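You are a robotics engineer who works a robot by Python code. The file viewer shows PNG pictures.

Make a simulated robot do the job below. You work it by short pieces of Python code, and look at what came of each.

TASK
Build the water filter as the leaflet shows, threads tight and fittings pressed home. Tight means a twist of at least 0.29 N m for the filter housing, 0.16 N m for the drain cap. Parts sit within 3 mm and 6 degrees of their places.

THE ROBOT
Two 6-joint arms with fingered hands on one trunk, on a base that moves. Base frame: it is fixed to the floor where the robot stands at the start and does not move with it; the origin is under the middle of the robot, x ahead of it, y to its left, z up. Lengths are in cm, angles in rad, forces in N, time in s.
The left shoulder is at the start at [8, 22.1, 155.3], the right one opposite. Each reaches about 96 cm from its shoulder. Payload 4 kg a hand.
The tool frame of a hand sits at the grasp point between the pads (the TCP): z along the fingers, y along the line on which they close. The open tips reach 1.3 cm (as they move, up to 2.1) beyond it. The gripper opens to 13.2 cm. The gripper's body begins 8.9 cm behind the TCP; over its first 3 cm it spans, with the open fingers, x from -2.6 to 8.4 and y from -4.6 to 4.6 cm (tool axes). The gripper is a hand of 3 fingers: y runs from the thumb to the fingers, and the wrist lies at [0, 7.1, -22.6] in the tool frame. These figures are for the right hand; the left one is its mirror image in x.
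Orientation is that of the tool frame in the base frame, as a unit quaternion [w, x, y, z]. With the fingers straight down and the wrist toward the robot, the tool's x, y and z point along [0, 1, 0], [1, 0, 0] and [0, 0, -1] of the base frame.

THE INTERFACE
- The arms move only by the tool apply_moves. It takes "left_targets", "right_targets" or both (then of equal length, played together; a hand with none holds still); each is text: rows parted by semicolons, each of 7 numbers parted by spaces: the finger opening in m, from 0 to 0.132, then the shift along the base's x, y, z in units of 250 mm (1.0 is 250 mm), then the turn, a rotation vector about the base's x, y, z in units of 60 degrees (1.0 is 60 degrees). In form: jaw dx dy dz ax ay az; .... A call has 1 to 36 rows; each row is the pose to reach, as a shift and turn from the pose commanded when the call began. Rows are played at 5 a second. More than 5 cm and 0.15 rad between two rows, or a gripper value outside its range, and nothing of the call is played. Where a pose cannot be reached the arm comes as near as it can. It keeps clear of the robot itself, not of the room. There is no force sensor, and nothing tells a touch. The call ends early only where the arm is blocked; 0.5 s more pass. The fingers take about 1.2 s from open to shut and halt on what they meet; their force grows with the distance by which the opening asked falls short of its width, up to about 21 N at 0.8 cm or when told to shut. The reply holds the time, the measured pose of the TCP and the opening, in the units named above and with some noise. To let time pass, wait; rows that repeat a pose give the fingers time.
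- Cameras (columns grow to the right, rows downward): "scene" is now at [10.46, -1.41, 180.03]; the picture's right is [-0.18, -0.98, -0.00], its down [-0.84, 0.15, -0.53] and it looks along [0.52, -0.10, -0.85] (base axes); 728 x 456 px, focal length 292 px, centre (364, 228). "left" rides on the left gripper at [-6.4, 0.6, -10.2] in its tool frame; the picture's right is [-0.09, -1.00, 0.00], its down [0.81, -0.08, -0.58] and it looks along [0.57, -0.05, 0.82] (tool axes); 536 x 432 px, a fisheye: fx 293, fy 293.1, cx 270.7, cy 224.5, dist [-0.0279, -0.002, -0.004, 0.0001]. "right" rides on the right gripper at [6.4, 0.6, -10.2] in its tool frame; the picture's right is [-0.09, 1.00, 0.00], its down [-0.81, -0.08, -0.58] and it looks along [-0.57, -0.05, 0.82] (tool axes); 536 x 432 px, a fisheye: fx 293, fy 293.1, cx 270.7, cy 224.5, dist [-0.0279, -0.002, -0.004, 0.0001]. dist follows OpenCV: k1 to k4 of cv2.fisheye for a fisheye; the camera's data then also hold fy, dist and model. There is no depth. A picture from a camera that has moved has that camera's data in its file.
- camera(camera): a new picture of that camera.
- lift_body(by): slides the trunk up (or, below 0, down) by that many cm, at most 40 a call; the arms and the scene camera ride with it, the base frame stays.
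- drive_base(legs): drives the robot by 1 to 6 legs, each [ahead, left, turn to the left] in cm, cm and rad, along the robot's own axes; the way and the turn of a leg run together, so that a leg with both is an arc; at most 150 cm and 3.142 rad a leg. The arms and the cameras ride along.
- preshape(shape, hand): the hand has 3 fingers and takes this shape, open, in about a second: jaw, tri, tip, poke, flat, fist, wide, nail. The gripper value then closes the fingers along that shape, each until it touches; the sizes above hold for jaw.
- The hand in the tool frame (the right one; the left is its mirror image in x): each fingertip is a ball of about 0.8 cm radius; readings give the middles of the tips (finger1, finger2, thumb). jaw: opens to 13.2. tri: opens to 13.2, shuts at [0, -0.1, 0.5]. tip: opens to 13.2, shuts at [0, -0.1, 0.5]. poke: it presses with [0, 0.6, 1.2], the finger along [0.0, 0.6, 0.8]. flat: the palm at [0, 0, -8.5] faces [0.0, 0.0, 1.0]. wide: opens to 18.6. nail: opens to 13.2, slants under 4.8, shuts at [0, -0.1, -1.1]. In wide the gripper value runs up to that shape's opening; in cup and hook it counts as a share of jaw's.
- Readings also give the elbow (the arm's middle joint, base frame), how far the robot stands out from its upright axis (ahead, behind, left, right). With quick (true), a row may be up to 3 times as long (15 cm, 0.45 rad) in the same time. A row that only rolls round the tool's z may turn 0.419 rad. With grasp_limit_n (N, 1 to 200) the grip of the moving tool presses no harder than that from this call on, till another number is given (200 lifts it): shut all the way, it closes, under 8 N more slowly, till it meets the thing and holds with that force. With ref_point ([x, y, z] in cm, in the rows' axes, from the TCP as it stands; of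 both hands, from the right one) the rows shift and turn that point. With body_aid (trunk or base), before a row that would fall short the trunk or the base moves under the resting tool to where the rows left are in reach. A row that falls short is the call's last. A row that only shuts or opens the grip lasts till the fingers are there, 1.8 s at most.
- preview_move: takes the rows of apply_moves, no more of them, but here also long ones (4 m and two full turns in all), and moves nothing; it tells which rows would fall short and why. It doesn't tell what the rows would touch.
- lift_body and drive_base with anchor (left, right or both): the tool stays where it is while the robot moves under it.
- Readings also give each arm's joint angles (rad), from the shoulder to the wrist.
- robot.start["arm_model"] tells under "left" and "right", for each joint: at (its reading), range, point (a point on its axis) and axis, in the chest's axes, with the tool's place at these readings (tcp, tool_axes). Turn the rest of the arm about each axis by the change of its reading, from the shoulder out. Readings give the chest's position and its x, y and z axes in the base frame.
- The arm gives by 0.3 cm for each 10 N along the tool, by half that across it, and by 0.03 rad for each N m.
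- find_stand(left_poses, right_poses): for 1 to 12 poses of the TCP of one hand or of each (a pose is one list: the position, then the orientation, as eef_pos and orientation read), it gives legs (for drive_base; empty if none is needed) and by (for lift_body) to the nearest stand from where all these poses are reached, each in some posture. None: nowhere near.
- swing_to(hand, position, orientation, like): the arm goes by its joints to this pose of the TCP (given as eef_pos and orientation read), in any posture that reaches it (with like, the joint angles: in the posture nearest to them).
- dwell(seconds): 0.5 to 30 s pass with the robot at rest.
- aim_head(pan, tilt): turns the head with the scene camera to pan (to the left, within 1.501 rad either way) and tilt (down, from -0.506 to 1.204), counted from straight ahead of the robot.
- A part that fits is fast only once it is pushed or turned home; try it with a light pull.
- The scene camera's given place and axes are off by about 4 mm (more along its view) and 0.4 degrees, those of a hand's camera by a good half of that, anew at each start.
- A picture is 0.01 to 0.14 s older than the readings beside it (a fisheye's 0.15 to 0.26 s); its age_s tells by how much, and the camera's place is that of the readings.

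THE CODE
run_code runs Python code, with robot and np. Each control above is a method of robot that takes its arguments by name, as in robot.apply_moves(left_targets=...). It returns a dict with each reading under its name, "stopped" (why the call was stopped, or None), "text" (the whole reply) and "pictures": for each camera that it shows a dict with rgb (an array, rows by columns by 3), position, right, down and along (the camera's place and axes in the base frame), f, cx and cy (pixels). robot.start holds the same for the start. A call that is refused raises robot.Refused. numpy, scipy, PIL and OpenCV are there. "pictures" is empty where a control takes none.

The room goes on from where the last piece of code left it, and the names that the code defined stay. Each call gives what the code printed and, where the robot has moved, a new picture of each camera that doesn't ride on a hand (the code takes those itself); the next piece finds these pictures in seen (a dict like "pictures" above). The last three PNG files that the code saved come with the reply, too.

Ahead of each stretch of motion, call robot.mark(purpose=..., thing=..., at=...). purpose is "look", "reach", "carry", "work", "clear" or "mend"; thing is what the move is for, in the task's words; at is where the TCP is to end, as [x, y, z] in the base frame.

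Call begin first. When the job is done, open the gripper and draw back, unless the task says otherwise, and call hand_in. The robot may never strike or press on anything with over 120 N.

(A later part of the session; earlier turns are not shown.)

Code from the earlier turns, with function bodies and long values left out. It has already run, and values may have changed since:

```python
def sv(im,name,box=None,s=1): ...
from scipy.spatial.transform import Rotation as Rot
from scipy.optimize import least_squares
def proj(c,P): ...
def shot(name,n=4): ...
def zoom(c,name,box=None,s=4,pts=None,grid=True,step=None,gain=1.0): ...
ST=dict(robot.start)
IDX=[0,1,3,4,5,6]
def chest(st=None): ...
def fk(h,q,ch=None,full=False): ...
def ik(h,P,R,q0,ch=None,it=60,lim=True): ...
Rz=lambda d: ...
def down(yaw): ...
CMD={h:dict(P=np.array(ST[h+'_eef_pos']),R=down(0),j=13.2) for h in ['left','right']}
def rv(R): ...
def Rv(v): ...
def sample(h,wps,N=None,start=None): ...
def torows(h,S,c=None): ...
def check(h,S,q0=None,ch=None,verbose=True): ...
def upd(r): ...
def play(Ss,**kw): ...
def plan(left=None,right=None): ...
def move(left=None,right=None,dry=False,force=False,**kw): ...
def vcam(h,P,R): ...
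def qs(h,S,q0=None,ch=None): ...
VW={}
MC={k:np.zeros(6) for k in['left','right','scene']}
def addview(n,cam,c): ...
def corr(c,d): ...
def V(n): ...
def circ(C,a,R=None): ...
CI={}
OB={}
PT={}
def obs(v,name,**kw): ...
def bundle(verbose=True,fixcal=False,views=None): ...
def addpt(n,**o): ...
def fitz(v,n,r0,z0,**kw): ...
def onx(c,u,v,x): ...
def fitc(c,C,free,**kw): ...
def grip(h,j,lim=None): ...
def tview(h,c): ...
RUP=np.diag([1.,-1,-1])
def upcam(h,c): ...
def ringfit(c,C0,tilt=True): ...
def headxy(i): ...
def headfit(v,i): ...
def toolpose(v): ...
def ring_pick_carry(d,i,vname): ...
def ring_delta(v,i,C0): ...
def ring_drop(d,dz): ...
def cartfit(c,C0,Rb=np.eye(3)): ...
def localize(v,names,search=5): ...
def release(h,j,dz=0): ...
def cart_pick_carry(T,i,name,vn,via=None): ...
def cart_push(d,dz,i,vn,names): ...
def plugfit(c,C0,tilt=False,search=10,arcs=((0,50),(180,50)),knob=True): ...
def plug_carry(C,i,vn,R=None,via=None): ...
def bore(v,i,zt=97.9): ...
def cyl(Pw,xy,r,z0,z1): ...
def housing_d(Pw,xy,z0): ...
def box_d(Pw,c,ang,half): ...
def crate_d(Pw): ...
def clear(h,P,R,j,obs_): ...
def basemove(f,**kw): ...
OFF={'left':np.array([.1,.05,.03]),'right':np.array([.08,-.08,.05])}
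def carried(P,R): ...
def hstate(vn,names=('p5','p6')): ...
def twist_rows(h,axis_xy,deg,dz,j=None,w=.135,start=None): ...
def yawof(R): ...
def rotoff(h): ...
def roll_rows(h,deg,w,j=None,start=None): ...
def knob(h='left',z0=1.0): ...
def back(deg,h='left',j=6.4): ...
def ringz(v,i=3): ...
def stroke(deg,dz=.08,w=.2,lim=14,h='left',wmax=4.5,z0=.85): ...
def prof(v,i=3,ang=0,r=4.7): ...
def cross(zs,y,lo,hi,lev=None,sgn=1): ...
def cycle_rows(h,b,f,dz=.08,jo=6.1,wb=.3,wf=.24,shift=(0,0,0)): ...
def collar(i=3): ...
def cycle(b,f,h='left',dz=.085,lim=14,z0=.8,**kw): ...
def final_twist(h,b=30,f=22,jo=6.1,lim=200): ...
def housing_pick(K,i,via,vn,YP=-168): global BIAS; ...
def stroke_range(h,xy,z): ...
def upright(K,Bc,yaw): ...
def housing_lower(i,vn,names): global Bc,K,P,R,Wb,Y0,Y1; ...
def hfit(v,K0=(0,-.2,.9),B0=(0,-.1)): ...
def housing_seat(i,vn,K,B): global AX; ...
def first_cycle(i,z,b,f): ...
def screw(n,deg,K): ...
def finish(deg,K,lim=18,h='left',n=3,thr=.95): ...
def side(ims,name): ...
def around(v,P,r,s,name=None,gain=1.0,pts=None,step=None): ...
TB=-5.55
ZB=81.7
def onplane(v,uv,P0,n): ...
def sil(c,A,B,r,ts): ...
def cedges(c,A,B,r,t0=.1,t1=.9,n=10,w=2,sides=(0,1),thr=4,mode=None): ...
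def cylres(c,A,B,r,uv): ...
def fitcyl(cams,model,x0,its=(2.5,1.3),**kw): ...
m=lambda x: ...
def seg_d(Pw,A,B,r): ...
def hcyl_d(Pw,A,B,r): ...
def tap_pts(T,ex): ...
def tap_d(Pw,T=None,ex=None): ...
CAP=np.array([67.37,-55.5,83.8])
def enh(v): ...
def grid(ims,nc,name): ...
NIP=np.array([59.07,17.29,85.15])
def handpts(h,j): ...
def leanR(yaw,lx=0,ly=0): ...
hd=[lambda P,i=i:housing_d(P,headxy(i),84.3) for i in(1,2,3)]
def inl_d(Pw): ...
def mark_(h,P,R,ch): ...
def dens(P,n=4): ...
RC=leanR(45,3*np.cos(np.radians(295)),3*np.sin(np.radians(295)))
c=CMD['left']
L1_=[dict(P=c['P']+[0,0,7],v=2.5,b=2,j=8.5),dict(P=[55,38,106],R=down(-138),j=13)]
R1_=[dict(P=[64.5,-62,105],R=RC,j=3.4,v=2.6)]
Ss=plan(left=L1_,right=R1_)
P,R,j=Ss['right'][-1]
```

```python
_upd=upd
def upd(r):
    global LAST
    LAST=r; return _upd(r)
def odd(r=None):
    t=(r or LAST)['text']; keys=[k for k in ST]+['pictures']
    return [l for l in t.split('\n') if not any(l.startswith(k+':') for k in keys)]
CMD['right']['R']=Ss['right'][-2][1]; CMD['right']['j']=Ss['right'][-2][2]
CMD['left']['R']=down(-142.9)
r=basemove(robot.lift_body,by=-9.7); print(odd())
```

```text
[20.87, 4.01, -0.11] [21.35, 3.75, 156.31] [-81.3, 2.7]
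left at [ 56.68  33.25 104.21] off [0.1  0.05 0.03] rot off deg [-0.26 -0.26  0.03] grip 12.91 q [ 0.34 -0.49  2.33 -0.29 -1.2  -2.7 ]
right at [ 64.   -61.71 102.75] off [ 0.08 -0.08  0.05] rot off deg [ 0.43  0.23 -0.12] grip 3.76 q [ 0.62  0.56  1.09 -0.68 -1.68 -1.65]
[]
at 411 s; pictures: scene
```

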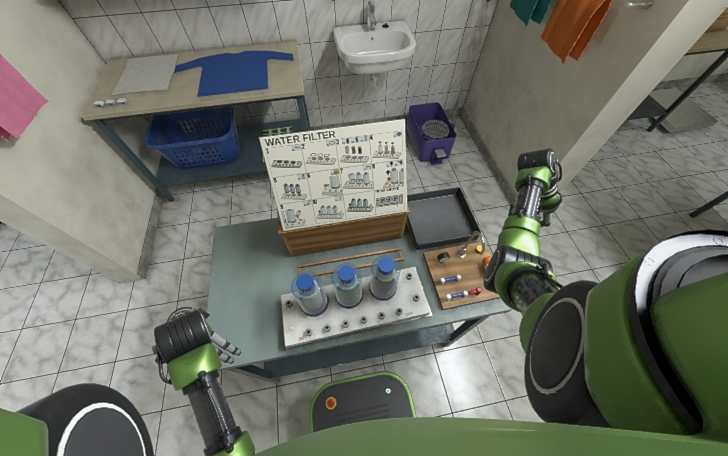

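```python
print(LAST['text']); print({k:LAST[k] for k in LAST if k not in ('pictures','text')}.keys())
for P,yw in[((62,37,103),-140),((66,38,103),-145),((62,37,99),-140),((60,42,100),-130)]:
    q,e=ik('left',np.array(P,float),down(yw),ST['left_joint angles'],it=100); c=vcam('left',np.array(P)-[0,0,3.7],down(yw))
    print(P,yw,q[IDX],fk('left',q,None,True)[2][2],proj(c,np.array([NIP,CI['pg'][:3]])).round(0).tolist())
```

```text
clock: 411.0
left_eef_pos: [56.68, 33.25, 104.21]
left_orientation: [0.001, 0.895, -0.445, 0.003]
left_grip_width: 12.91
left_shape: jaw
left_fingertips: [[-1.21, 7.15, 0.52], [1.19, 7.18, 0.56], [0.1, -7.31, 0.41]]
left_joint angles: [0.337, -0.487, 0.0, 2.325, -0.286, -1.196, -2.697]
left_elbow: [17.46, 21.79, 121.52]
left hand out of reach, approached as far as the arm can: row 1 (row 1: the arm would meet the robot's body; short by 9.5 cm and 0.0 rad)
right_eef_pos: [64.0, -61.71, 102.75]
right_orientation: [-0.022, 0.364, 0.931, 0.02]
right_grip_width: 3.76
right_shape: jaw
right_fingertips: [[1.18, 2.77, 0.52], [-1.23, 2.68, 0.43], [0.02, -2.7, 0.44]]
right_joint angles: [0.618, 0.56, 0.0, 1.093, -0.681, -1.682, -1.648]
right_elbow: [43.7, -34.54, 126.86]
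trunk travel left (down, up): [-81.3, 2.7]
robot x, y, heading: [20.87, 4.01, -0.11]
stands out: [61.6, 29.0, 40.0, 66.4]
chest position: [21.35, 3.75, 156.31]
chest axes: [[0.9933, -0.1154, -0.0017], [0.1154, 0.9933, 0.0009], [0.0016, -0.0011, 1.0]]
head pan, tilt: [-0.183, 1.011]
dict_keys(['stopped', 'clock', 'left_eef_pos', 'left_orientation', 'left_grip_width', 'left_shape', 'left_fingertips', 'left_joint angles', 'left_elbow', 'left hand out of reach, approached as far as the arm can', 'right_eef_pos', 'right_orientation', 'right_grip_width', 'right_shape', 'right_fingertips', 'right_joint angles', 'right_elbow', 'trunk travel left (down, up)', 'robot x, y, heading', 'stands out', 'chest position', 'chest axes', 'head pan, tilt'])
(62, 37, 103) -140 [ 0.41 -0.3   2.16 -0.28 -1.22 -2.72] [ 24.15  22.79 119.4 ] [[130.0, 232.0], [181.0, 275.0]]
(66, 38, 103) -145 [ 0.42 -0.19  2.07 -0.21 -1.21 -2.83] [ 28.01  23.89 118.8 ] [[110.0, 228.0], [163.0, 268.0]]
(62, 37, 99) -140 [ 0.41 -0.32  2.06 -0.29 -1.1  -2.69] [ 23.68  22.65 119.5 ] [[116.0, 255.0], [173.0, 300.0]]
(60, 42, 100) -130 [ 0.57 -0.3   2.07 -0.3  -1.14 -2.68] [ 24.62  21.67 119.39] [[91.0, 257.0], [136.0, 303.0]]
at 411 s; pictures: none, as the robot has not moved
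```

```python
robot.mark(purpose='clear',thing='left hand, away from the filter',at=[65,37,104])
move(left=[dict(P=[65,37,104],R=down(-147),j=13)],right=[dict(P=[64.5,-62,102.6],R=RC,j=3.4)]); print(odd())
robot.mark(purpose='reach',thing='drain cap',at=[67.4,-55.5,83.6])
r=basemove(robot.lift_body,by=-9.5); print(odd())
addview('R30','right',shot('right',8)); addview('L51','left',shot('left',8))
sv(V('R30'),'a.png',s=2); sv(V('L51'),'b.png',s=2)
```

```text
left at [ 65.09  37.26 104.09] off [0.09 0.26 0.09] rot off deg [-0.2   0.11 -0.07] grip 13.08 q [ 0.42 -0.23  2.13 -0.18 -1.23 -2.87]
right at [ 64.43 -62.03 102.65] off [-0.07 -0.03  0.05] rot off deg [-0.13 -0.1  -0.18] grip 3.37 q [ 0.62  0.59  1.04 -0.68 -1.69 -1.59]
[]
[20.87, 4.01, -0.11] [21.33, 3.81, 146.6] [-71.8, 12.2]
left at [65.23 37.22 94.66] off [0.1  0.05 0.03] rot off deg [-0.1   0.05 -0.07] grip 13.08 q [ 0.42 -0.23  2.14 -0.18 -1.24 -2.87]
right at [ 64.54 -61.9   93.09] off [ 0.08 -0.08  0.05] rot off deg [-0.09  0.   -0.18] grip 3.37 q [ 0.62  0.59  1.05 -0.68 -1.7  -1.6 ]
[]
at 414 s; pictures: scene, a.png, b.png
```

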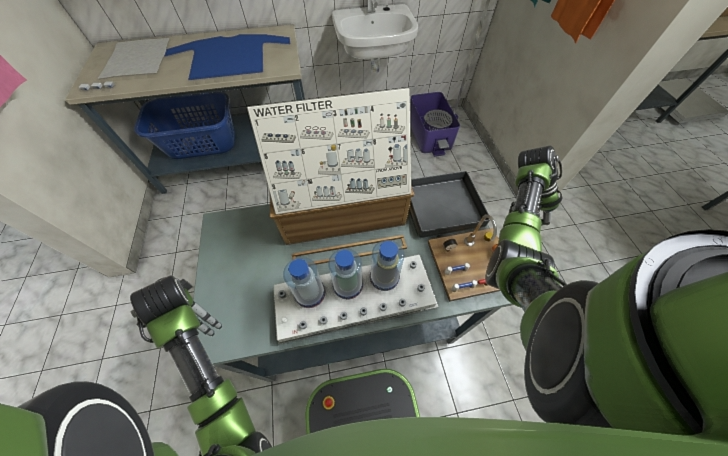

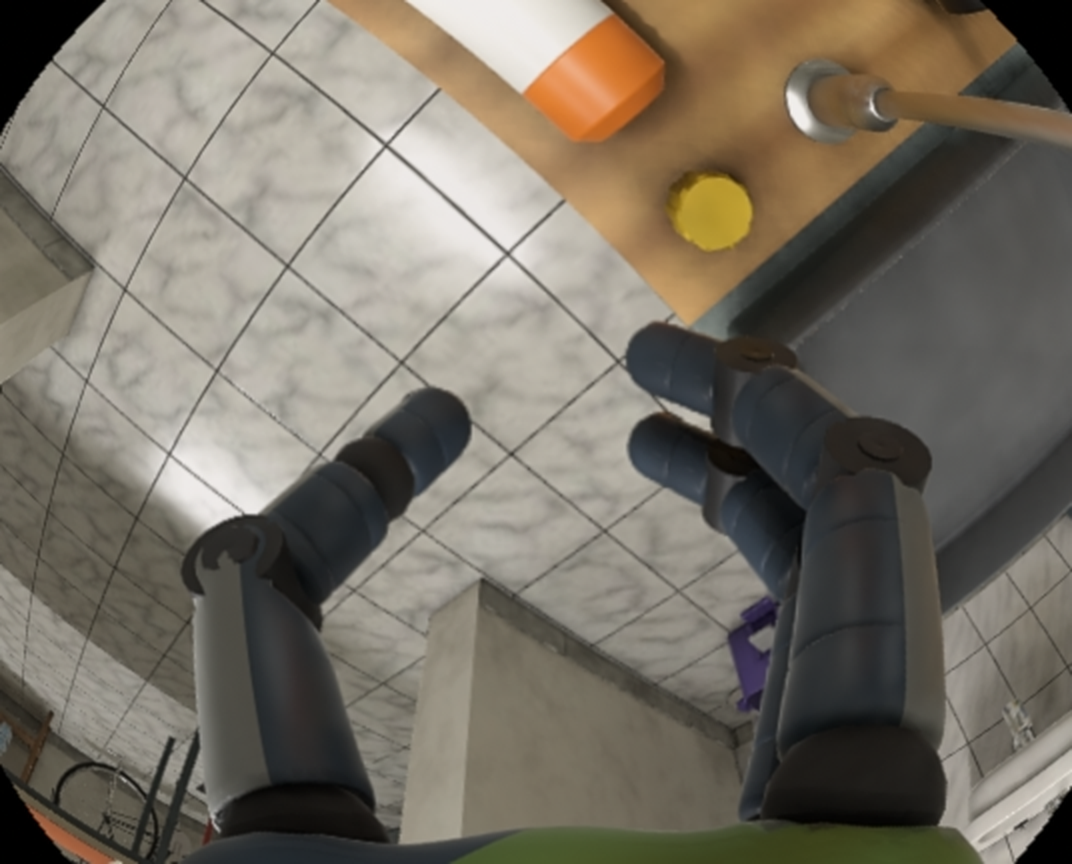

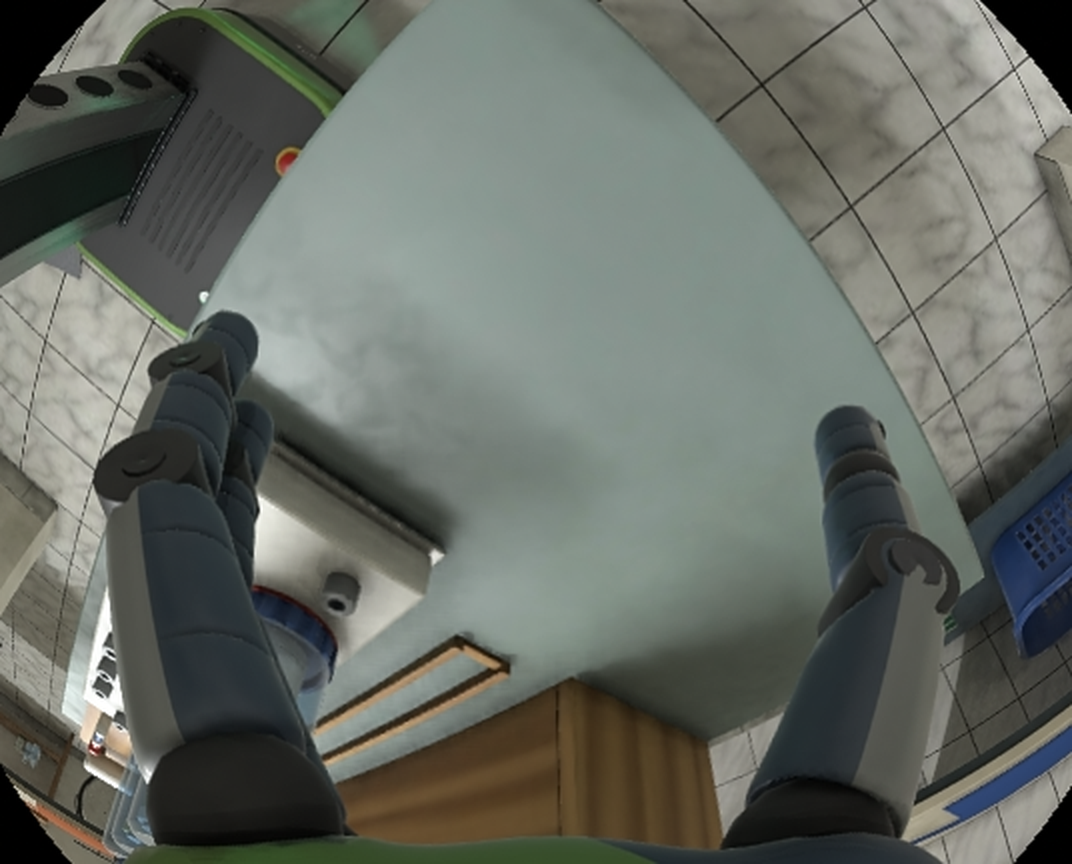

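```python
CI['capc']=np.r_[CAP,1.35]
for v in['R27','R13','R29','R30','R28']:
    q=obs(v,'capc',search=3,scales=(.95,1,1.05),pol=0 if v in('R30',) else -1); print(v,len(q),fitc(V(v),CI['capc'],[0,1,3],search=3,scales=(.95,1,1.05))[0])
obs('L33','capc',search=2,scales=(1,),pol=-1)
for n in['pf1','pf2','p6']: obs('R28',n,search=3,pol=1,scales=(1,),w=1.5)
bundle(verbose=['capc','nip'])
side([around(v,CI['capc'][:3],32,9,pts=OB[(v,'capc')]) for v in['R29','R30']],'a.png')
P,R=toolpose('R30'); print('true-cmd',P-CMD['right']['P'],np.degrees(rv(R@CMD['right']['R'].T)))
```

```text
R27 48 [ 67.35 -55.48  83.8    1.35]
R13 42 [ 67.39 -55.45  83.8    1.36]
R29 48 [ 67.35 -55.67  83.8    1.37]
R30 41 [ 67.21 -55.65  83.8    1.35]
R28 48 [ 67.42 -55.51  83.8    1.37]
cost 547.0 it 5
left [-0.15 -0.12 -0.19  0.18  0.17 -0.01] sd [0.03 0.07 0.1  0.05 0.05 0.05]
right [-0.07 -0.09 -0.37  0.21  0.11  0.11] sd [0.04 0.08 0.1  0.05 0.05 0.05]
scene [ 0.12  0.13 -0.73 -0.09 -0.03  0.08] sd [0.31 0.31 0.27 0.19 0.19 0.17]
capc   [ 67.3  -55.55  83.77   1.36] sd [0.07 0.05 0.15] R27:0.11 R13:0.27 R29:0.21 R30:0.29 R28:0.11 L33:0.17
nip    [59.   17.26 85.15] sd [0.04 0.04 0.15] L1:0.6 L12:0.3 L27:0.6 L45:0.3 L44:0.2 L46:0.6
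true-cmd [ 0.1  -0.22  0.06] [-0.1   0.2  -0.28]
at 414 s; pictures: a.png
```

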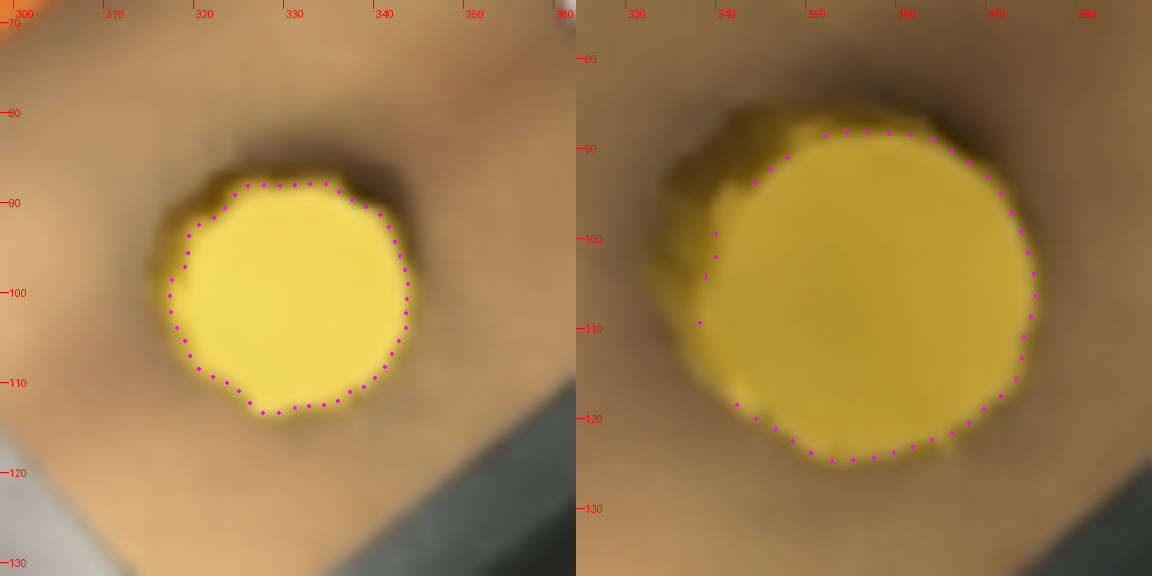

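```python
CAP=CI['capc'][:3].copy(); o=np.array([.1,-.19,.06])
Pc=CAP+[0,0,-.7]-RC@[0,.1,.45]-o
W=[dict(P=Pc+[0,-2.6,5],v=2.4,b=2),dict(P=Pc+[0,0,2.2],v=1.5,b=1.5),dict(P=Pc,v=.9)]
Ss=plan(right=W); check('right',Ss['right'])
capd=lambda P:cyl(P,CAP,1.4,ZB,CAP[2])
print(np.array([[clear('right',P+o,R,j,[f])[0] for f in(tap_d,inl_d,capd)] for P,R,j in Ss['right']]).T)
pv=robot.preview_move(right_targets=torows('right',Ss['right'])); print(odd(pv))
```

```text
right 10 rows; margin 0.33 err 0.0000 max dq 0.05 elbow z min 117 q [ 0.5   0.6   0.73 -0.66 -1.53 -1.32]
[[7.04 5.41 3.83 2.73 1.76 1.28 1.43 1.58 1.51 1.49]
 [6.52 5.46 4.82 3.87 2.91 2.18 1.76 1.6  1.53 1.52]
 [7.98 6.36 4.75 3.4  2.3  1.45 0.7  0.32 0.31 0.31]]
['every row is in reach', 'right fingertips at the last pose, as now bent (base frame): [[68.1, -52.9, 83.2], [69.8, -54.6, 83.0], [65.3, -57.4, 83.2]]']
at 414 s; pictures: scene
```

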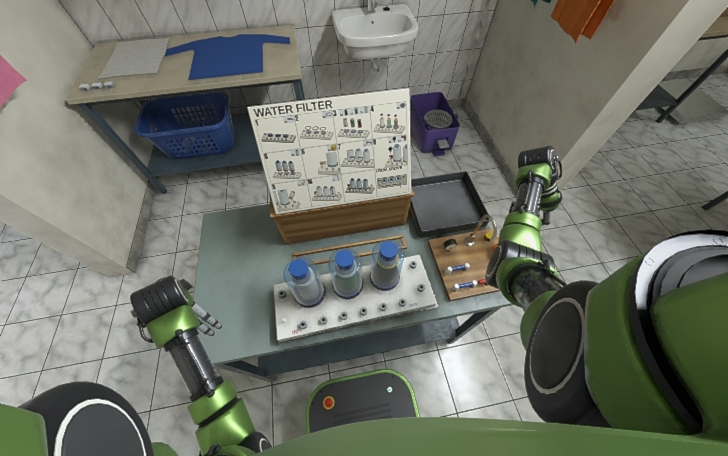

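```python
W[0]['j']=3.8
move(right=W); print(odd())
addview('R31','right',shot('right',6)); 
u=upcam('right',VW['R31'][1]); f=fitc(u,np.r_[0,-.1,.25,1.36],[0,1,2],search=8,scales=(.95,1,1.05)); print('cap in tool(up)',f, RUP)
zoom(V('R31'),'a.png',(130,60,410,300),4,pts=proj(u,circ(f[0],np.linspace(0,6.28,24))))
```

```text
right at [ 67.23 -55.63  83.64] off [ 0.09 -0.18  0.18] rot off deg [ 0.06  0.07 -0.22] grip 3.74 q [ 0.5   0.58  0.77 -0.66 -1.55 -1.33]
[]
cap in tool(up) (array([-0.  , -0.17,  0.23,  1.36]), 40, np.float64(0.25173235950433426)) [[ 1.  0.  0.]
 [ 0. -1.  0.]
 [ 0.  0. -1.]]
at 416 s; pictures: scene, a.png
```

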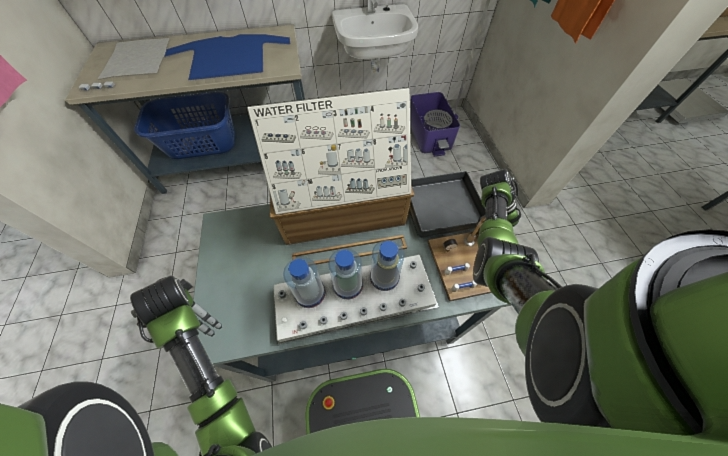

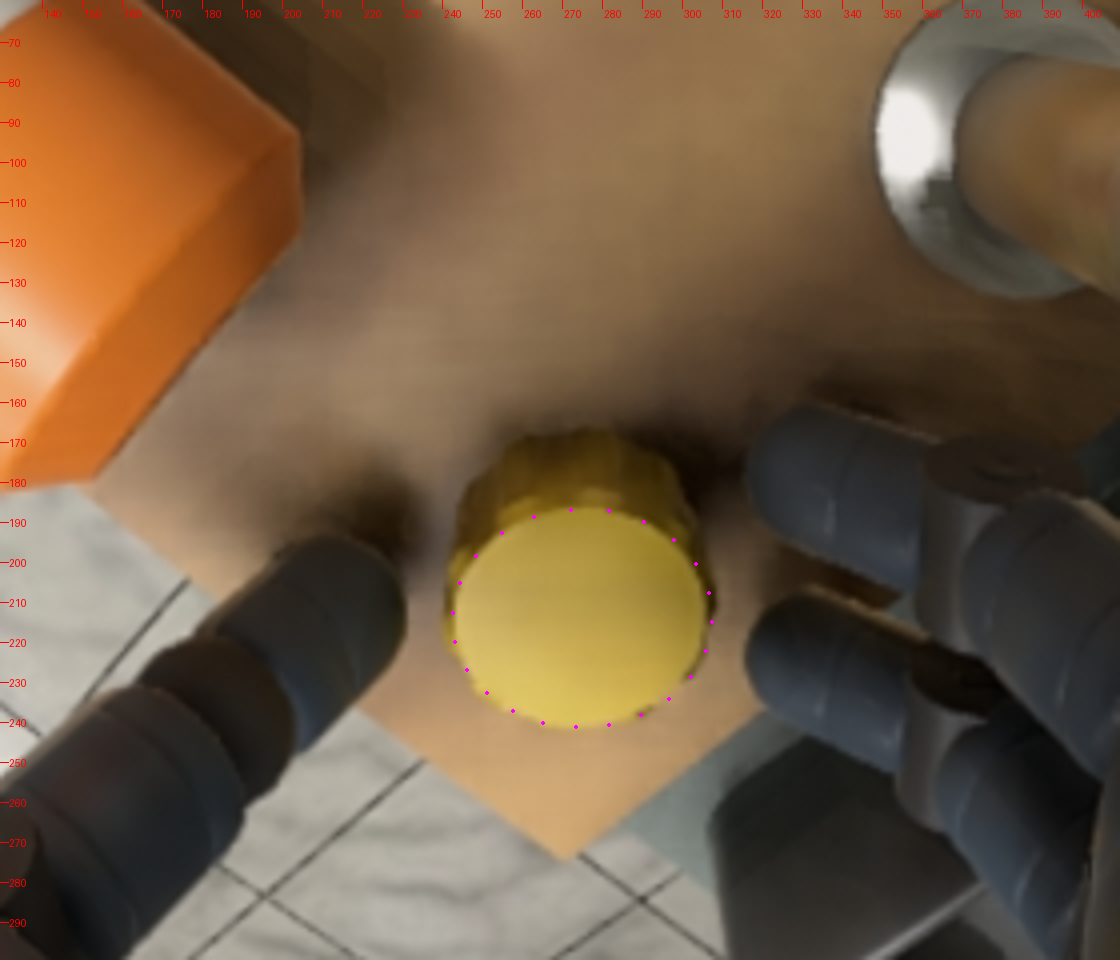

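```python
grip('right',0,10)
robot.mark(purpose='carry',thing='drain cap',at=[59.0,17.3,86.5])
c=CMD['right']
move(right=[dict(P=c['P']+[0,-.2,1.7],v=1.0,b=1.5),dict(P=c['P']+[0,-3.2,3.8],v=1.8)]); print(odd())
addview('R32','right',shot('right',6)); u=upcam('right',VW['R32'][1]); f=fitc(u,np.r_[0,-.1,.25,1.36],[0,1,2],search=8,scales=(.95,1,1.05)); print('cap in tool(up)',f)
zoom(V('R32'),'a.png',(130,60,410,300),4,pts=proj(u,np.vstack([circ(f[0],np.linspace(0,6.28,24)),circ(f[0]-[0,0,2.05,0],np.linspace(-1.5,1.5,14))])))
if ST['right_grip_width']>1.8: basemove(robot.lift_body,by=6); print(odd())
```

```text
right at [ 67.24 -55.63  83.62] off [ 0.1  -0.18  0.16] rot off deg [-0.03 -0.15 -0.08] grip 2.19 q [ 0.5   0.58  0.77 -0.66 -1.55 -1.33]
tips [[1.15, 1.88, 0.5], [-1.16, 1.6, 0.47], [0.03, -1.89, 0.37]]
right at [ 67.3  -58.78  87.32] off [ 0.16 -0.13  0.06] rot off deg [ 0.06  0.07 -0.18] grip 2.19 q [ 0.55  0.62  0.83 -0.67 -1.59 -1.42]
[]
cap in tool(up) (array([ 0.02, -0.24,  0.29,  1.36]), 46, np.float64(0.42357222893337904))
[20.87, 4.01, -0.11] [21.32, 3.76, 152.49] [-77.8, 6.2]
left at [ 65.19  37.1  100.32] off [0.1  0.05 0.03] rot off deg [-0.1   0.05 -0.07] grip 13.08 q [ 0.42 -0.23  2.14 -0.18 -1.24 -2.87]
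right at [ 67.09 -58.83  93.27] off [ 0.08 -0.08  0.05] rot off deg [-0.2   0.05 -0.18] grip 2.19 q [ 0.55  0.62  0.83 -0.67 -1.59 -1.42]
[]
at 422 s; pictures: scene, a.png
```

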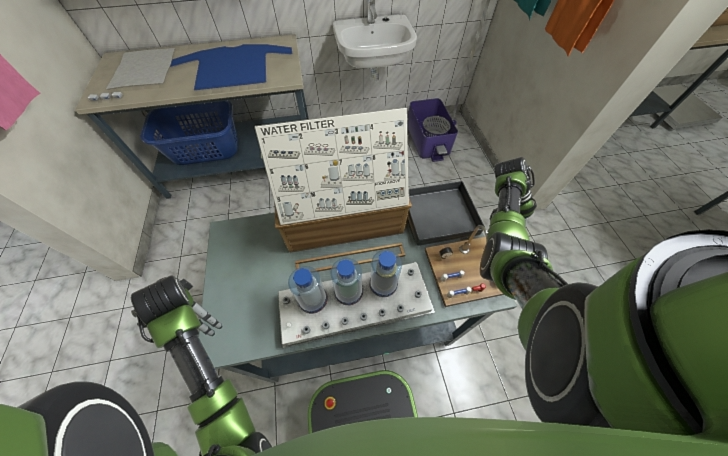

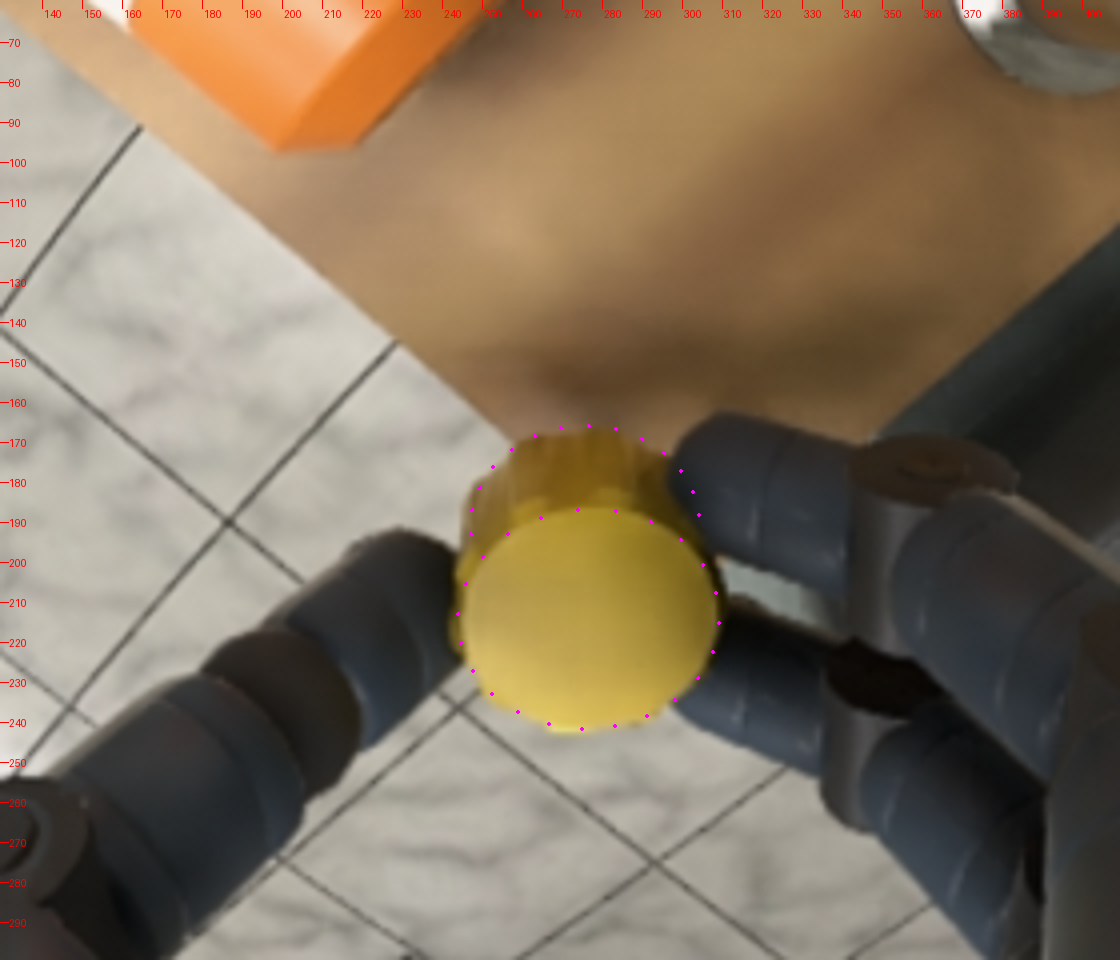

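```python
NIP=PT['nip'].copy()
Rn=Rz(82-45)@RC
capt=np.array([0,.22,-.27])   # cap top centre in the tool frame
capb=capt+RC.T@[0,0,-2.05]
Ph=NIP+[0,0,1.6]-Rn@capb-OFF['right']
gauge_d=lambda P:cyl(P,[67.1,-39.6],2.6,81,90)
W=[dict(P=[57,-59.5,93.5],R=leanR(68,-3),b=3,v=4),dict(P=[51.5,-44,92.5],R=leanR(78,-10),b=3),dict(P=[52.5,-5,92],R=leanR(85,-14),b=3),dict(P=[55.5,14,90.5],R=leanR(85,-5),b=3,v=3.6),dict(P=Ph,R=Rn,v=1.8)]
Ss=plan(right=W); check('right',Ss['right']); q=qs('right',Ss['right']); print(q[:,[1,2,4,5]].T)
print(np.array([[clear('right',P,R,2.2,[f])[0] for f in[tap_d,inl_d]+hd] for P,R,j in Ss['right']]).min(0))
pv=robot.preview_move(right_targets=torows('right',Ss['right'])); print(odd(pv))
S=twist_rows('right',NIP[:2],-87,0,start=dict(P=Ph-[0,0,2.2],R=Rn,j=0)); print(qs('right',S,q0=check('right',Ss['right'],verbose=False)[0])[:,[2,4]].T); print([round(float(clear('right',P,R,2.2,hd)[0]),1) for P,R,j in S])
```

```text
right 26 rows; margin -0.01 err 0.1158 max dq 0.22 elbow z min 115 q [-1.    0.53  0.83 -0.32 -1.96 -0.59]
[[ 0.58  0.44  0.32  0.2   0.09 -0.03 -0.15 -0.25 -0.32 -0.38 -0.41 -0.43 -0.42 -0.4  -0.35 -0.29 -0.22 -0.14 -0.04  0.05  0.15  0.24  0.33  0.41
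   0.5   0.53]
 [ 0.89  1.11  1.3   1.46  1.6   1.73  1.84  1.92  1.98  2.01  2.04  2.04  2.04  2.02  1.98  1.94  1.87  1.79  1.69  1.58  1.46  1.32  1.18  1.04
   0.89  0.83]
 [-1.57 -1.51 -1.44 -1.38 -1.34 -1.32 -1.29 -1.28 -1.31 -1.36 -1.44 -1.54 -1.64 -1.75 -1.85 -1.93 -1.99 -2.02 -2.02 -2.02 -2.02 -2.02 -2.02 -2.02
  -1.98 -1.96]
 [-1.48 -1.64 -1.79 -1.9  -1.95 -1.96 -1.93 -1.87 -1.78 -1.65 -1.51 -1.36 -1.22 -1.09 -0.98 -0.88 -0.81 -0.76 -0.73 -0.7  -0.66 -0.63 -0.61 -0.6
  -0.6  -0.59]]
[2.72 4.65 1.02 4.9  4.41]
['right hand would fall short: row 18, 19, 20, 21, 22, 23, 24, 25, 26 (row 18: joint 5 at its end (1 is at the shoulder); short by 2.9 cm and 0.017 rad; another posture of the arm reaches the last pose; with body_aid the robot looks for a place from which the rows are in reach)', 'right fingertips at the last pose, as now bent (base frame): [[58.1, 19.1, 88.3], [60.4, 18.6, 88.1], [58.8, 15.3, 88.2]]']
[[ 0.68  0.65  0.64  0.63  0.64  0.65  0.68  0.7   0.74  0.78  0.82  0.86  0.89]
 [-1.88 -1.89 -1.91 -1.92 -1.92 -1.92 -1.92 -1.91 -1.89 -1.87 -1.84 -1.81 -1.79]]
[1.1, 1.3, 1.4, 1.4, 1.5, 1.6, 1.6, 1.7, 1.7, 1.6, 1.5, 1.1, 0.9]
at 422 s; pictures: scene
```

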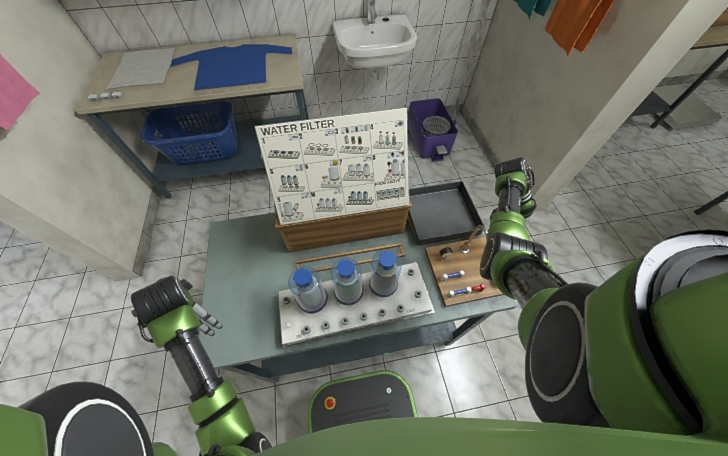

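```python
Rn=Rz(84-45)@leanR(45,1.5*np.cos(np.radians(295)),1.5*np.sin(np.radians(295)))
Ph=NIP+[0,0,1.3]-Rn@capb-OFF['right']
W=[dict(P=[57,-59.5,93.5],R=leanR(68,-5),b=3,v=4),dict(P=[51.5,-44,92.5],R=leanR(78,-14),b=3),dict(P=[53.5,-5,92],R=leanR(88,-25,-10),b=3),dict(P=[55.5,13,90],R=leanR(88,-14,-10),b=3,v=3.6),dict(P=Ph,R=Rn,v=1.8,w=.09)]
Ss=plan(right=W); check('right',Ss['right']); q=qs('right',Ss['right']); print(q[:,[4]].T)
print(np.array([[clear('right',P,R,2.2,[f])[0] for f in[tap_d,inl_d]+hd] for P,R,j in Ss['right']]).min(0))
pv=robot.preview_move(right_targets=torows('right',Ss['right'])); print(odd(pv))
if 'every row' in pv['text']:
    play(Ss); print(odd())
    addview('R33','right',shot('right',8)); addview('L52','left',shot('left',8)); sv(V('R33'),'a.png',s=2); sv(V('L52'),'b.png',s=2)
```

```text
right 27 rows; margin 0.04 err 0.0001 max dq 0.22 elbow z min 115 q [-1.02  0.52  0.83 -0.35 -1.95 -0.6 ]
[[-1.57 -1.51 -1.43 -1.36 -1.31 -1.28 -1.24 -1.21 -1.2  -1.23 -1.27 -1.32 -1.39 -1.47 -1.56 -1.63 -1.7  -1.76 -1.82 -1.86 -1.89 -1.92 -1.94 -1.96
  -1.97 -1.96 -1.95]]
[3.03 4.59 1.27 4.2  3.97]
["right hand would fall short: row 10, 11, 12, 13, 14, 15, 16, 17, 18, 19, 20, 21, 22, 23, 24, 25, 26, 27 (row 10: the arm would meet the robot's body; short by 0.6 cm and 0.0 rad; another posture of the arm reaches the last pose; with body_aid the robot looks for a place from which the rows are in reach)", 'right fingertips at the last pose, as now bent (base frame): [[58.0, 19.1, 87.9], [60.4, 18.6, 87.8], [58.8, 15.3, 87.9]]']
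at 422 s; pictures: scene
```

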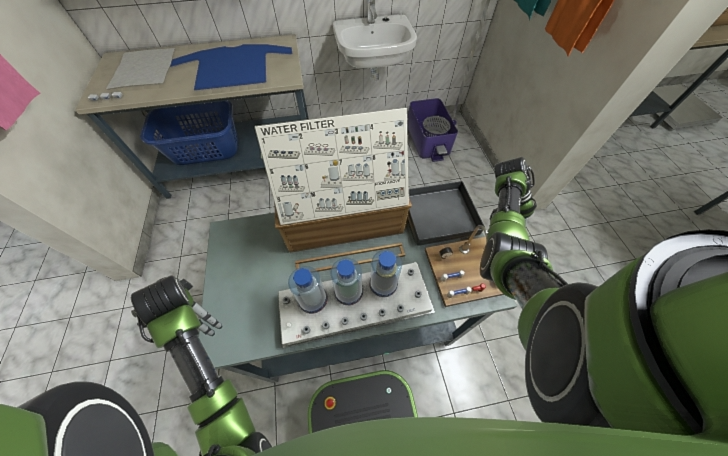

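```python
from scipy.interpolate import CubicSpline
from scipy.spatial.transform import RotationSpline
from scipy.ndimage import gaussian_filter1d
def fullq(x): q=np.zeros(7); q[IDX]=x; return q
def alld(h,P,R,j,obs_,held):
    S=handpts(h,j)
    if held is not None: S=np.vstack([S,held])
    Pw=P+S[:,:3]@R.T; return np.array([(f(Pw)-S[:,3]).min() for f in obs_])
def route(h,vias,obs_,start=None,q0=None,ch=None,held=None,j=None,N=14,dmin=2.2,t0=None,t1=None,q6=1.9,q2=-.3,wrot=22,verbose=True):
    """vias: [(P,R),...] first guess, last is the goal. t0/t1: directions in which the path leaves / from which it arrives."""
    c=start or CMD[h]; j=c['j'] if j is None else j; ch=ch or chest()
    js=np.linspace(*j,N+1) if isinstance(j,tuple) else np.full(N+1,j)
    S=sample(h,[dict(P=P,R=R,b=2) for P,R in vias],N=N*3,start=c); q=np.array(q0 if q0 is not None else ST[h+'_joint angles'],float)
    q=ik(h,c['P'],c['R'],q,ch,lim=False)[0]; Q=[q[IDX].copy()]
    for P,R,_ in S: q,e=ik(h,P,R,q,ch,lim=False); Q.append(q[IDX].copy())
    Q=np.array(Q)[::3]; assert e<1e-3,e
    PR=[fk(h,fullq(x),ch) for x in Q]; Pi=np.array([p for p,r in PR]); d0=alld(h,*PR[0],js[0],obs_,held); d1=alld(h,*PR[-1],js[-1],obs_,held)
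    cache={}
    def one(k,x):
        key=(k,x.tobytes())
        if key not in cache:
            P,R=fk(h,fullq(x),ch); d=alld(h,P,R,js[k],obs_,held)
            need=np.minimum(dmin,np.minimum(d0+.25*np.linalg.norm(P-Pi[0]),d1+.25*np.linalg.norm(P-Pi[-1])))
            pen=np.r_[np.maximum(need-d,0)*6,np.maximum([abs(x[4])-q6,q2-x[1],.55-x[2],abs(x[5])-2.88,abs(x[3])-2.7,abs(x[0])-1.7],0)*150]
            cache[key]=(P,R,pen)
        return cache[key]
    def f(x):
        X=np.vstack([Q[0],x.reshape(-1,6),Q[-1]]); o=[one(k,X[k]) for k in range(N+1)]; P=np.array([a[0] for a in o]); Rm=np.array([a[1] for a in o])
        D=np.hstack([np.diff(P,axis=0),Rot.from_matrix(Rm[1:]@Rm[:-1].transpose(0,2,1)).as_rotvec()*wrot,np.diff(X,axis=0)*6])
        r=[D.ravel()*.35,np.diff(D,axis=0).ravel()*1.0,np.concatenate([a[2] for a in o[1:-1]])]
        for t,d in((t0,D[0,:3]),(t1,-D[-1,:3])):
            if t is not None: r.append((d-np.array(t,float))*1.0)
        return np.concatenate(r)
    s=least_squares(f,Q[1:-1].ravel(),max_nfev=40,x_scale=.1,diff_step=1e-4,ftol=1e-4); X=np.vstack([Q[0],s.x.reshape(-1,6),Q[-1]])
    PR=[fk(h,fullq(x),ch) for x in X]; PR[0]=(c['P'],c['R']); PR[-1]=(np.array(vias[-1][0],float),vias[-1][1])
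    return [(p,r,jj) for (p,r),jj in zip(PR,js)]
def timed(path,v=4.2,w=.135,v0=1.2,v1=.9,k=.35,pre=None,post=None):
    """rows along a path; pre/post: straight pieces (P,R,j,speed) before its start / after its end"""
    n=len(path); t=np.arange(n); cs=CubicSpline(t,[p[0] for p in path],bc_type='natural'); rs=RotationSpline(t,Rot.from_matrix([p[1] for p in path])); u=np.linspace(0,n-1,400)
    P=cs(u); R=rs(u).as_matrix(); J=np.interp(u,t,[p[2] for p in path]); s=np.r_[0,np.cumsum(np.linalg.norm(np.diff(P,axis=0),axis=1))]
    vv=np.minimum(v,np.minimum(v0+k*s,v1+k*(s[-1]-s)))
    lin=np.linspace(0,1,40)[:,None]
    if pre is not None:
        P=np.vstack([(pre[0]+(P[0]-pre[0])*lin)[:-1],P]); R=np.vstack([np.repeat(R[:1],39,0),R]); J=np.r_[np.full(39,J[0]),J]; vv=np.r_[np.full(39,pre[1]),vv]
    if post is not None:
        P=np.vstack([P,(P[-1]+(post[0]-P[-1])*lin)[1:]]); R=np.vstack([R,np.repeat(R[-1:],39,0)]); J=np.r_[J,np.full(39,J[-1])]; vv=np.r_[vv,np.full(39,post[1])]
    dt=np.maximum.reduce([np.linalg.norm(np.diff(P,axis=0),axis=1)/vv[1:],Rot.from_matrix(R[1:]@R[:-1].transpose(0,2,1)).magnitude()/w,np.abs(np.diff(J))/2.2])+1e-9
    T=np.r_[0,np.cumsum(dt)]; M=int(np.ceil(T[-1]))+1; st=np.ones(M); st[0]=st[-1]=.5; tt=np.cumsum(st)/st.sum()*T[-1]; idx=np.interp(tt,T,np.arange(len(T))); out=[]
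    for x in idx:
        i=min(int(x),len(T)-2); a=x-i; out.append((P[i]*(1-a)+P[i+1]*a,Rv(a*rv(R[i+1]@R[i].T))@R[i],J[i]*(1-a)+J[i+1]*a))
    return out
def vet(h,S,obs_,held=None,pv=True,jc=None):
    q=qs(h,S); print(len(S),'rows; q2 min %.2f q4 min %.2f |q6| max %.2f q7 %.2f..%.2f err %.3f'%(q[:,1].min(),q[:,2].min(),np.abs(q[:,4]).max(),q[:,5].min(),q[:,5].max(),q[:,6].max()),'clear',np.array([alld(h,P,R,j if jc is None else jc,obs_,held) for P,R,j in S]).min(0))
    if pv:
        r=robot.preview_move(**{h+'_targets':torows(h,S if len(S)<=36 else [S[int(i)] for i in np.linspace(0,len(S)-1,36).round()])}); print(odd(r)[0]); return 'every row' in r['text']
def leanof(R): return np.degrees([-np.arcsin(R[0,2]),-np.arcsin(R[1,2])])
def showpath(S,st=2):
    for P,R,j in S[::st]: print('  ',P,'yaw %.0f'%yawof(R),'lean',leanof(R).round(0),'j %.1f'%j)
board_d=lambda P:np.minimum(box_d(P,[60.7,-46.2,80.9],TB,[11,12.3,.8]),P[:,2]-80.15)
plate_d=lambda P:box_d(P,[60.7,-4.2,82],-4.4,[9,25,1.9])
def ports_d(P): return np.minimum.reduce([cyl(P,CI[n],1.05,83,85.6) for n in['p1','p2','p3','p4','p5','p6','pg','pf1','pf2']])
def small_d(P): return np.minimum.reduce([seg_d(P,PT['jAl']-[0,0,1],PT['jAr']-[0,0,1],1.2),seg_d(P,PT['jBl']-[0,0,1],PT['jBr']-[0,0,1],1.2),seg_d(P,PT['val']-[0,0,1],PT['val']+[.3,3,-1],1.2),gauge_d(P)])
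def hous_d(P): return np.minimum.reduce([f(P) for f in hd])
OBS=[hous_d,tap_d,inl_d,small_d,ports_d,plate_d,board_d]
held=np.array([np.r_[capt+[0,0,1.0],1.6]])
import time; t=time.time()
path=route('right',[([57,-59.5,93.5],leanR(68,-3)),([52,-44,91.5],leanR(78,-8)),([53,-5,91],leanR(85,-16,-6)),([55.5,14,90],leanR(85,-8,-6)),(Ph,Rn)],OBS,held=held,j=2.2,t1=[-2,-.5,1.5],q6=1.93)
S=[(P,R,0) for P,R,j in timed(path,v0=2)]; print(time.time()-t); showpath(S); ok=vet('right',S,OBS,held,jc=2.2)
```

```text
3.3139538764953613
   [ 66.09 -58.37  93.6 ] yaw 45 lean [ 1. -3.] j 0.0
   [ 60.58 -55.75  95.89] yaw 48 lean [-3. -5.] j 0.0
   [ 55.27 -50.19  97.87] yaw 52 lean [-6. -7.] j 0.0
   [ 53.11 -42.46  98.16] yaw 56 lean [-7. -9.] j 0.0
   [ 52.66 -34.43  97.62] yaw 60 lean [ -8. -11.] j 0.0
   [ 53.   -26.42  96.69] yaw 64 lean [ -8. -13.] j 0.0
   [ 53.67 -18.45  95.58] yaw 69 lean [ -8. -14.] j 0.0
   [ 54.42 -10.51  94.35] yaw 74 lean [ -8. -16.] j 0.0
   [55.2  -2.58 93.05] yaw 78 lean [ -9. -16.] j 0.0
   [56.03  5.32 91.65] yaw 83 lean [ -9. -16.] j 0.0
   [56.97 12.38 90.14] yaw 85 lean [ -8. -13.] j 0.0
   [57.85 16.1  88.93] yaw 86 lean [-5. -8.] j 0.0
   [58.84 17.14 88.18] yaw 84 lean [ 1. -1.] j 0.0
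25 rows; q2 min -0.30 q4 min 0.83 |q6| max 1.95 q7 -1.79..-0.60 err 0.000 clear [ 1.27  1.97  5.82 10.55  2.12  1.95  5.7 ]
every row is in reach
at 422 s; pictures: scene
```

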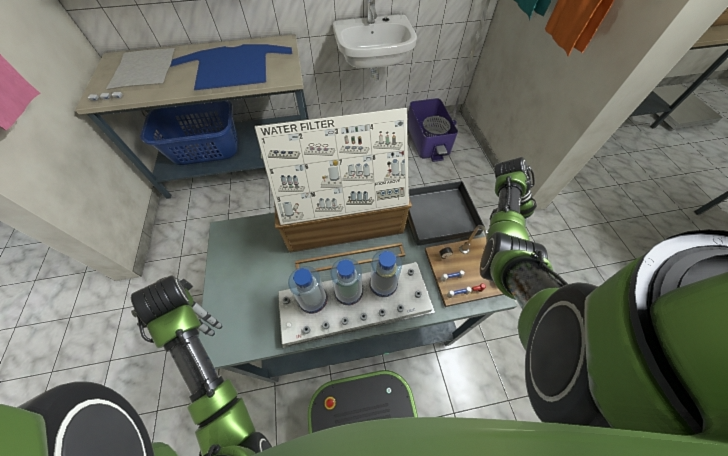

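```python
path=route('right',[p[:2] for p in path[3::3]]+[(Ph,Rn)],OBS,held=held,j=2.2,t1=[-2,-.5,1.5],q6=1.93,dmin=3.2,q2=-.33)
S=[(P,R,0) for P,R,j in timed(path,v0=2)]; showpath(S,4); ok=vet('right',S,OBS,held,jc=2.2)
if ok:
    play({'right':S}); print(odd())
    addview('R33','right',shot('right',8)); addview('L52','left',shot('left',8)); sv(V('R33'),'a.png',s=2); sv(V('L52'),'b.png',s=2)
```

```text
[ 66.03 -58.48  93.61] yaw 46 lean [ 1. -3.] j 0.0
   [ 54.67 -50.93  98.06] yaw 57 lean [-3. -8.] j 0.0
   [ 52.3  -34.77  98.38] yaw 69 lean [ -5. -11.] j 0.0
   [ 53.03 -18.38  97.01] yaw 80 lean [ -7. -13.] j 0.0
   [54.3  -2.13 94.66] yaw 88 lean [ -9. -15.] j 0.0
   [56.81 13.   91.14] yaw 91 lean [ -9. -12.] j 0.0
   [58.84 17.14 88.18] yaw 84 lean [ 1. -1.] j 0.0
25 rows; q2 min -0.34 q4 min 0.83 |q6| max 1.95 q7 -1.92..-0.60 err 0.000 clear [ 1.27  2.74  5.88 10.91  2.69  1.95  5.7 ]
every row is in reach
right at [58.87 17.16 88.36] off [0.03 0.02 0.18] rot off deg [-0.    0.23 -0.08] grip 2.08 q [-1.02  0.51  0.85 -0.35 -1.96 -0.61]
[]
at 428 s; pictures: scene, a.png, b.png
```

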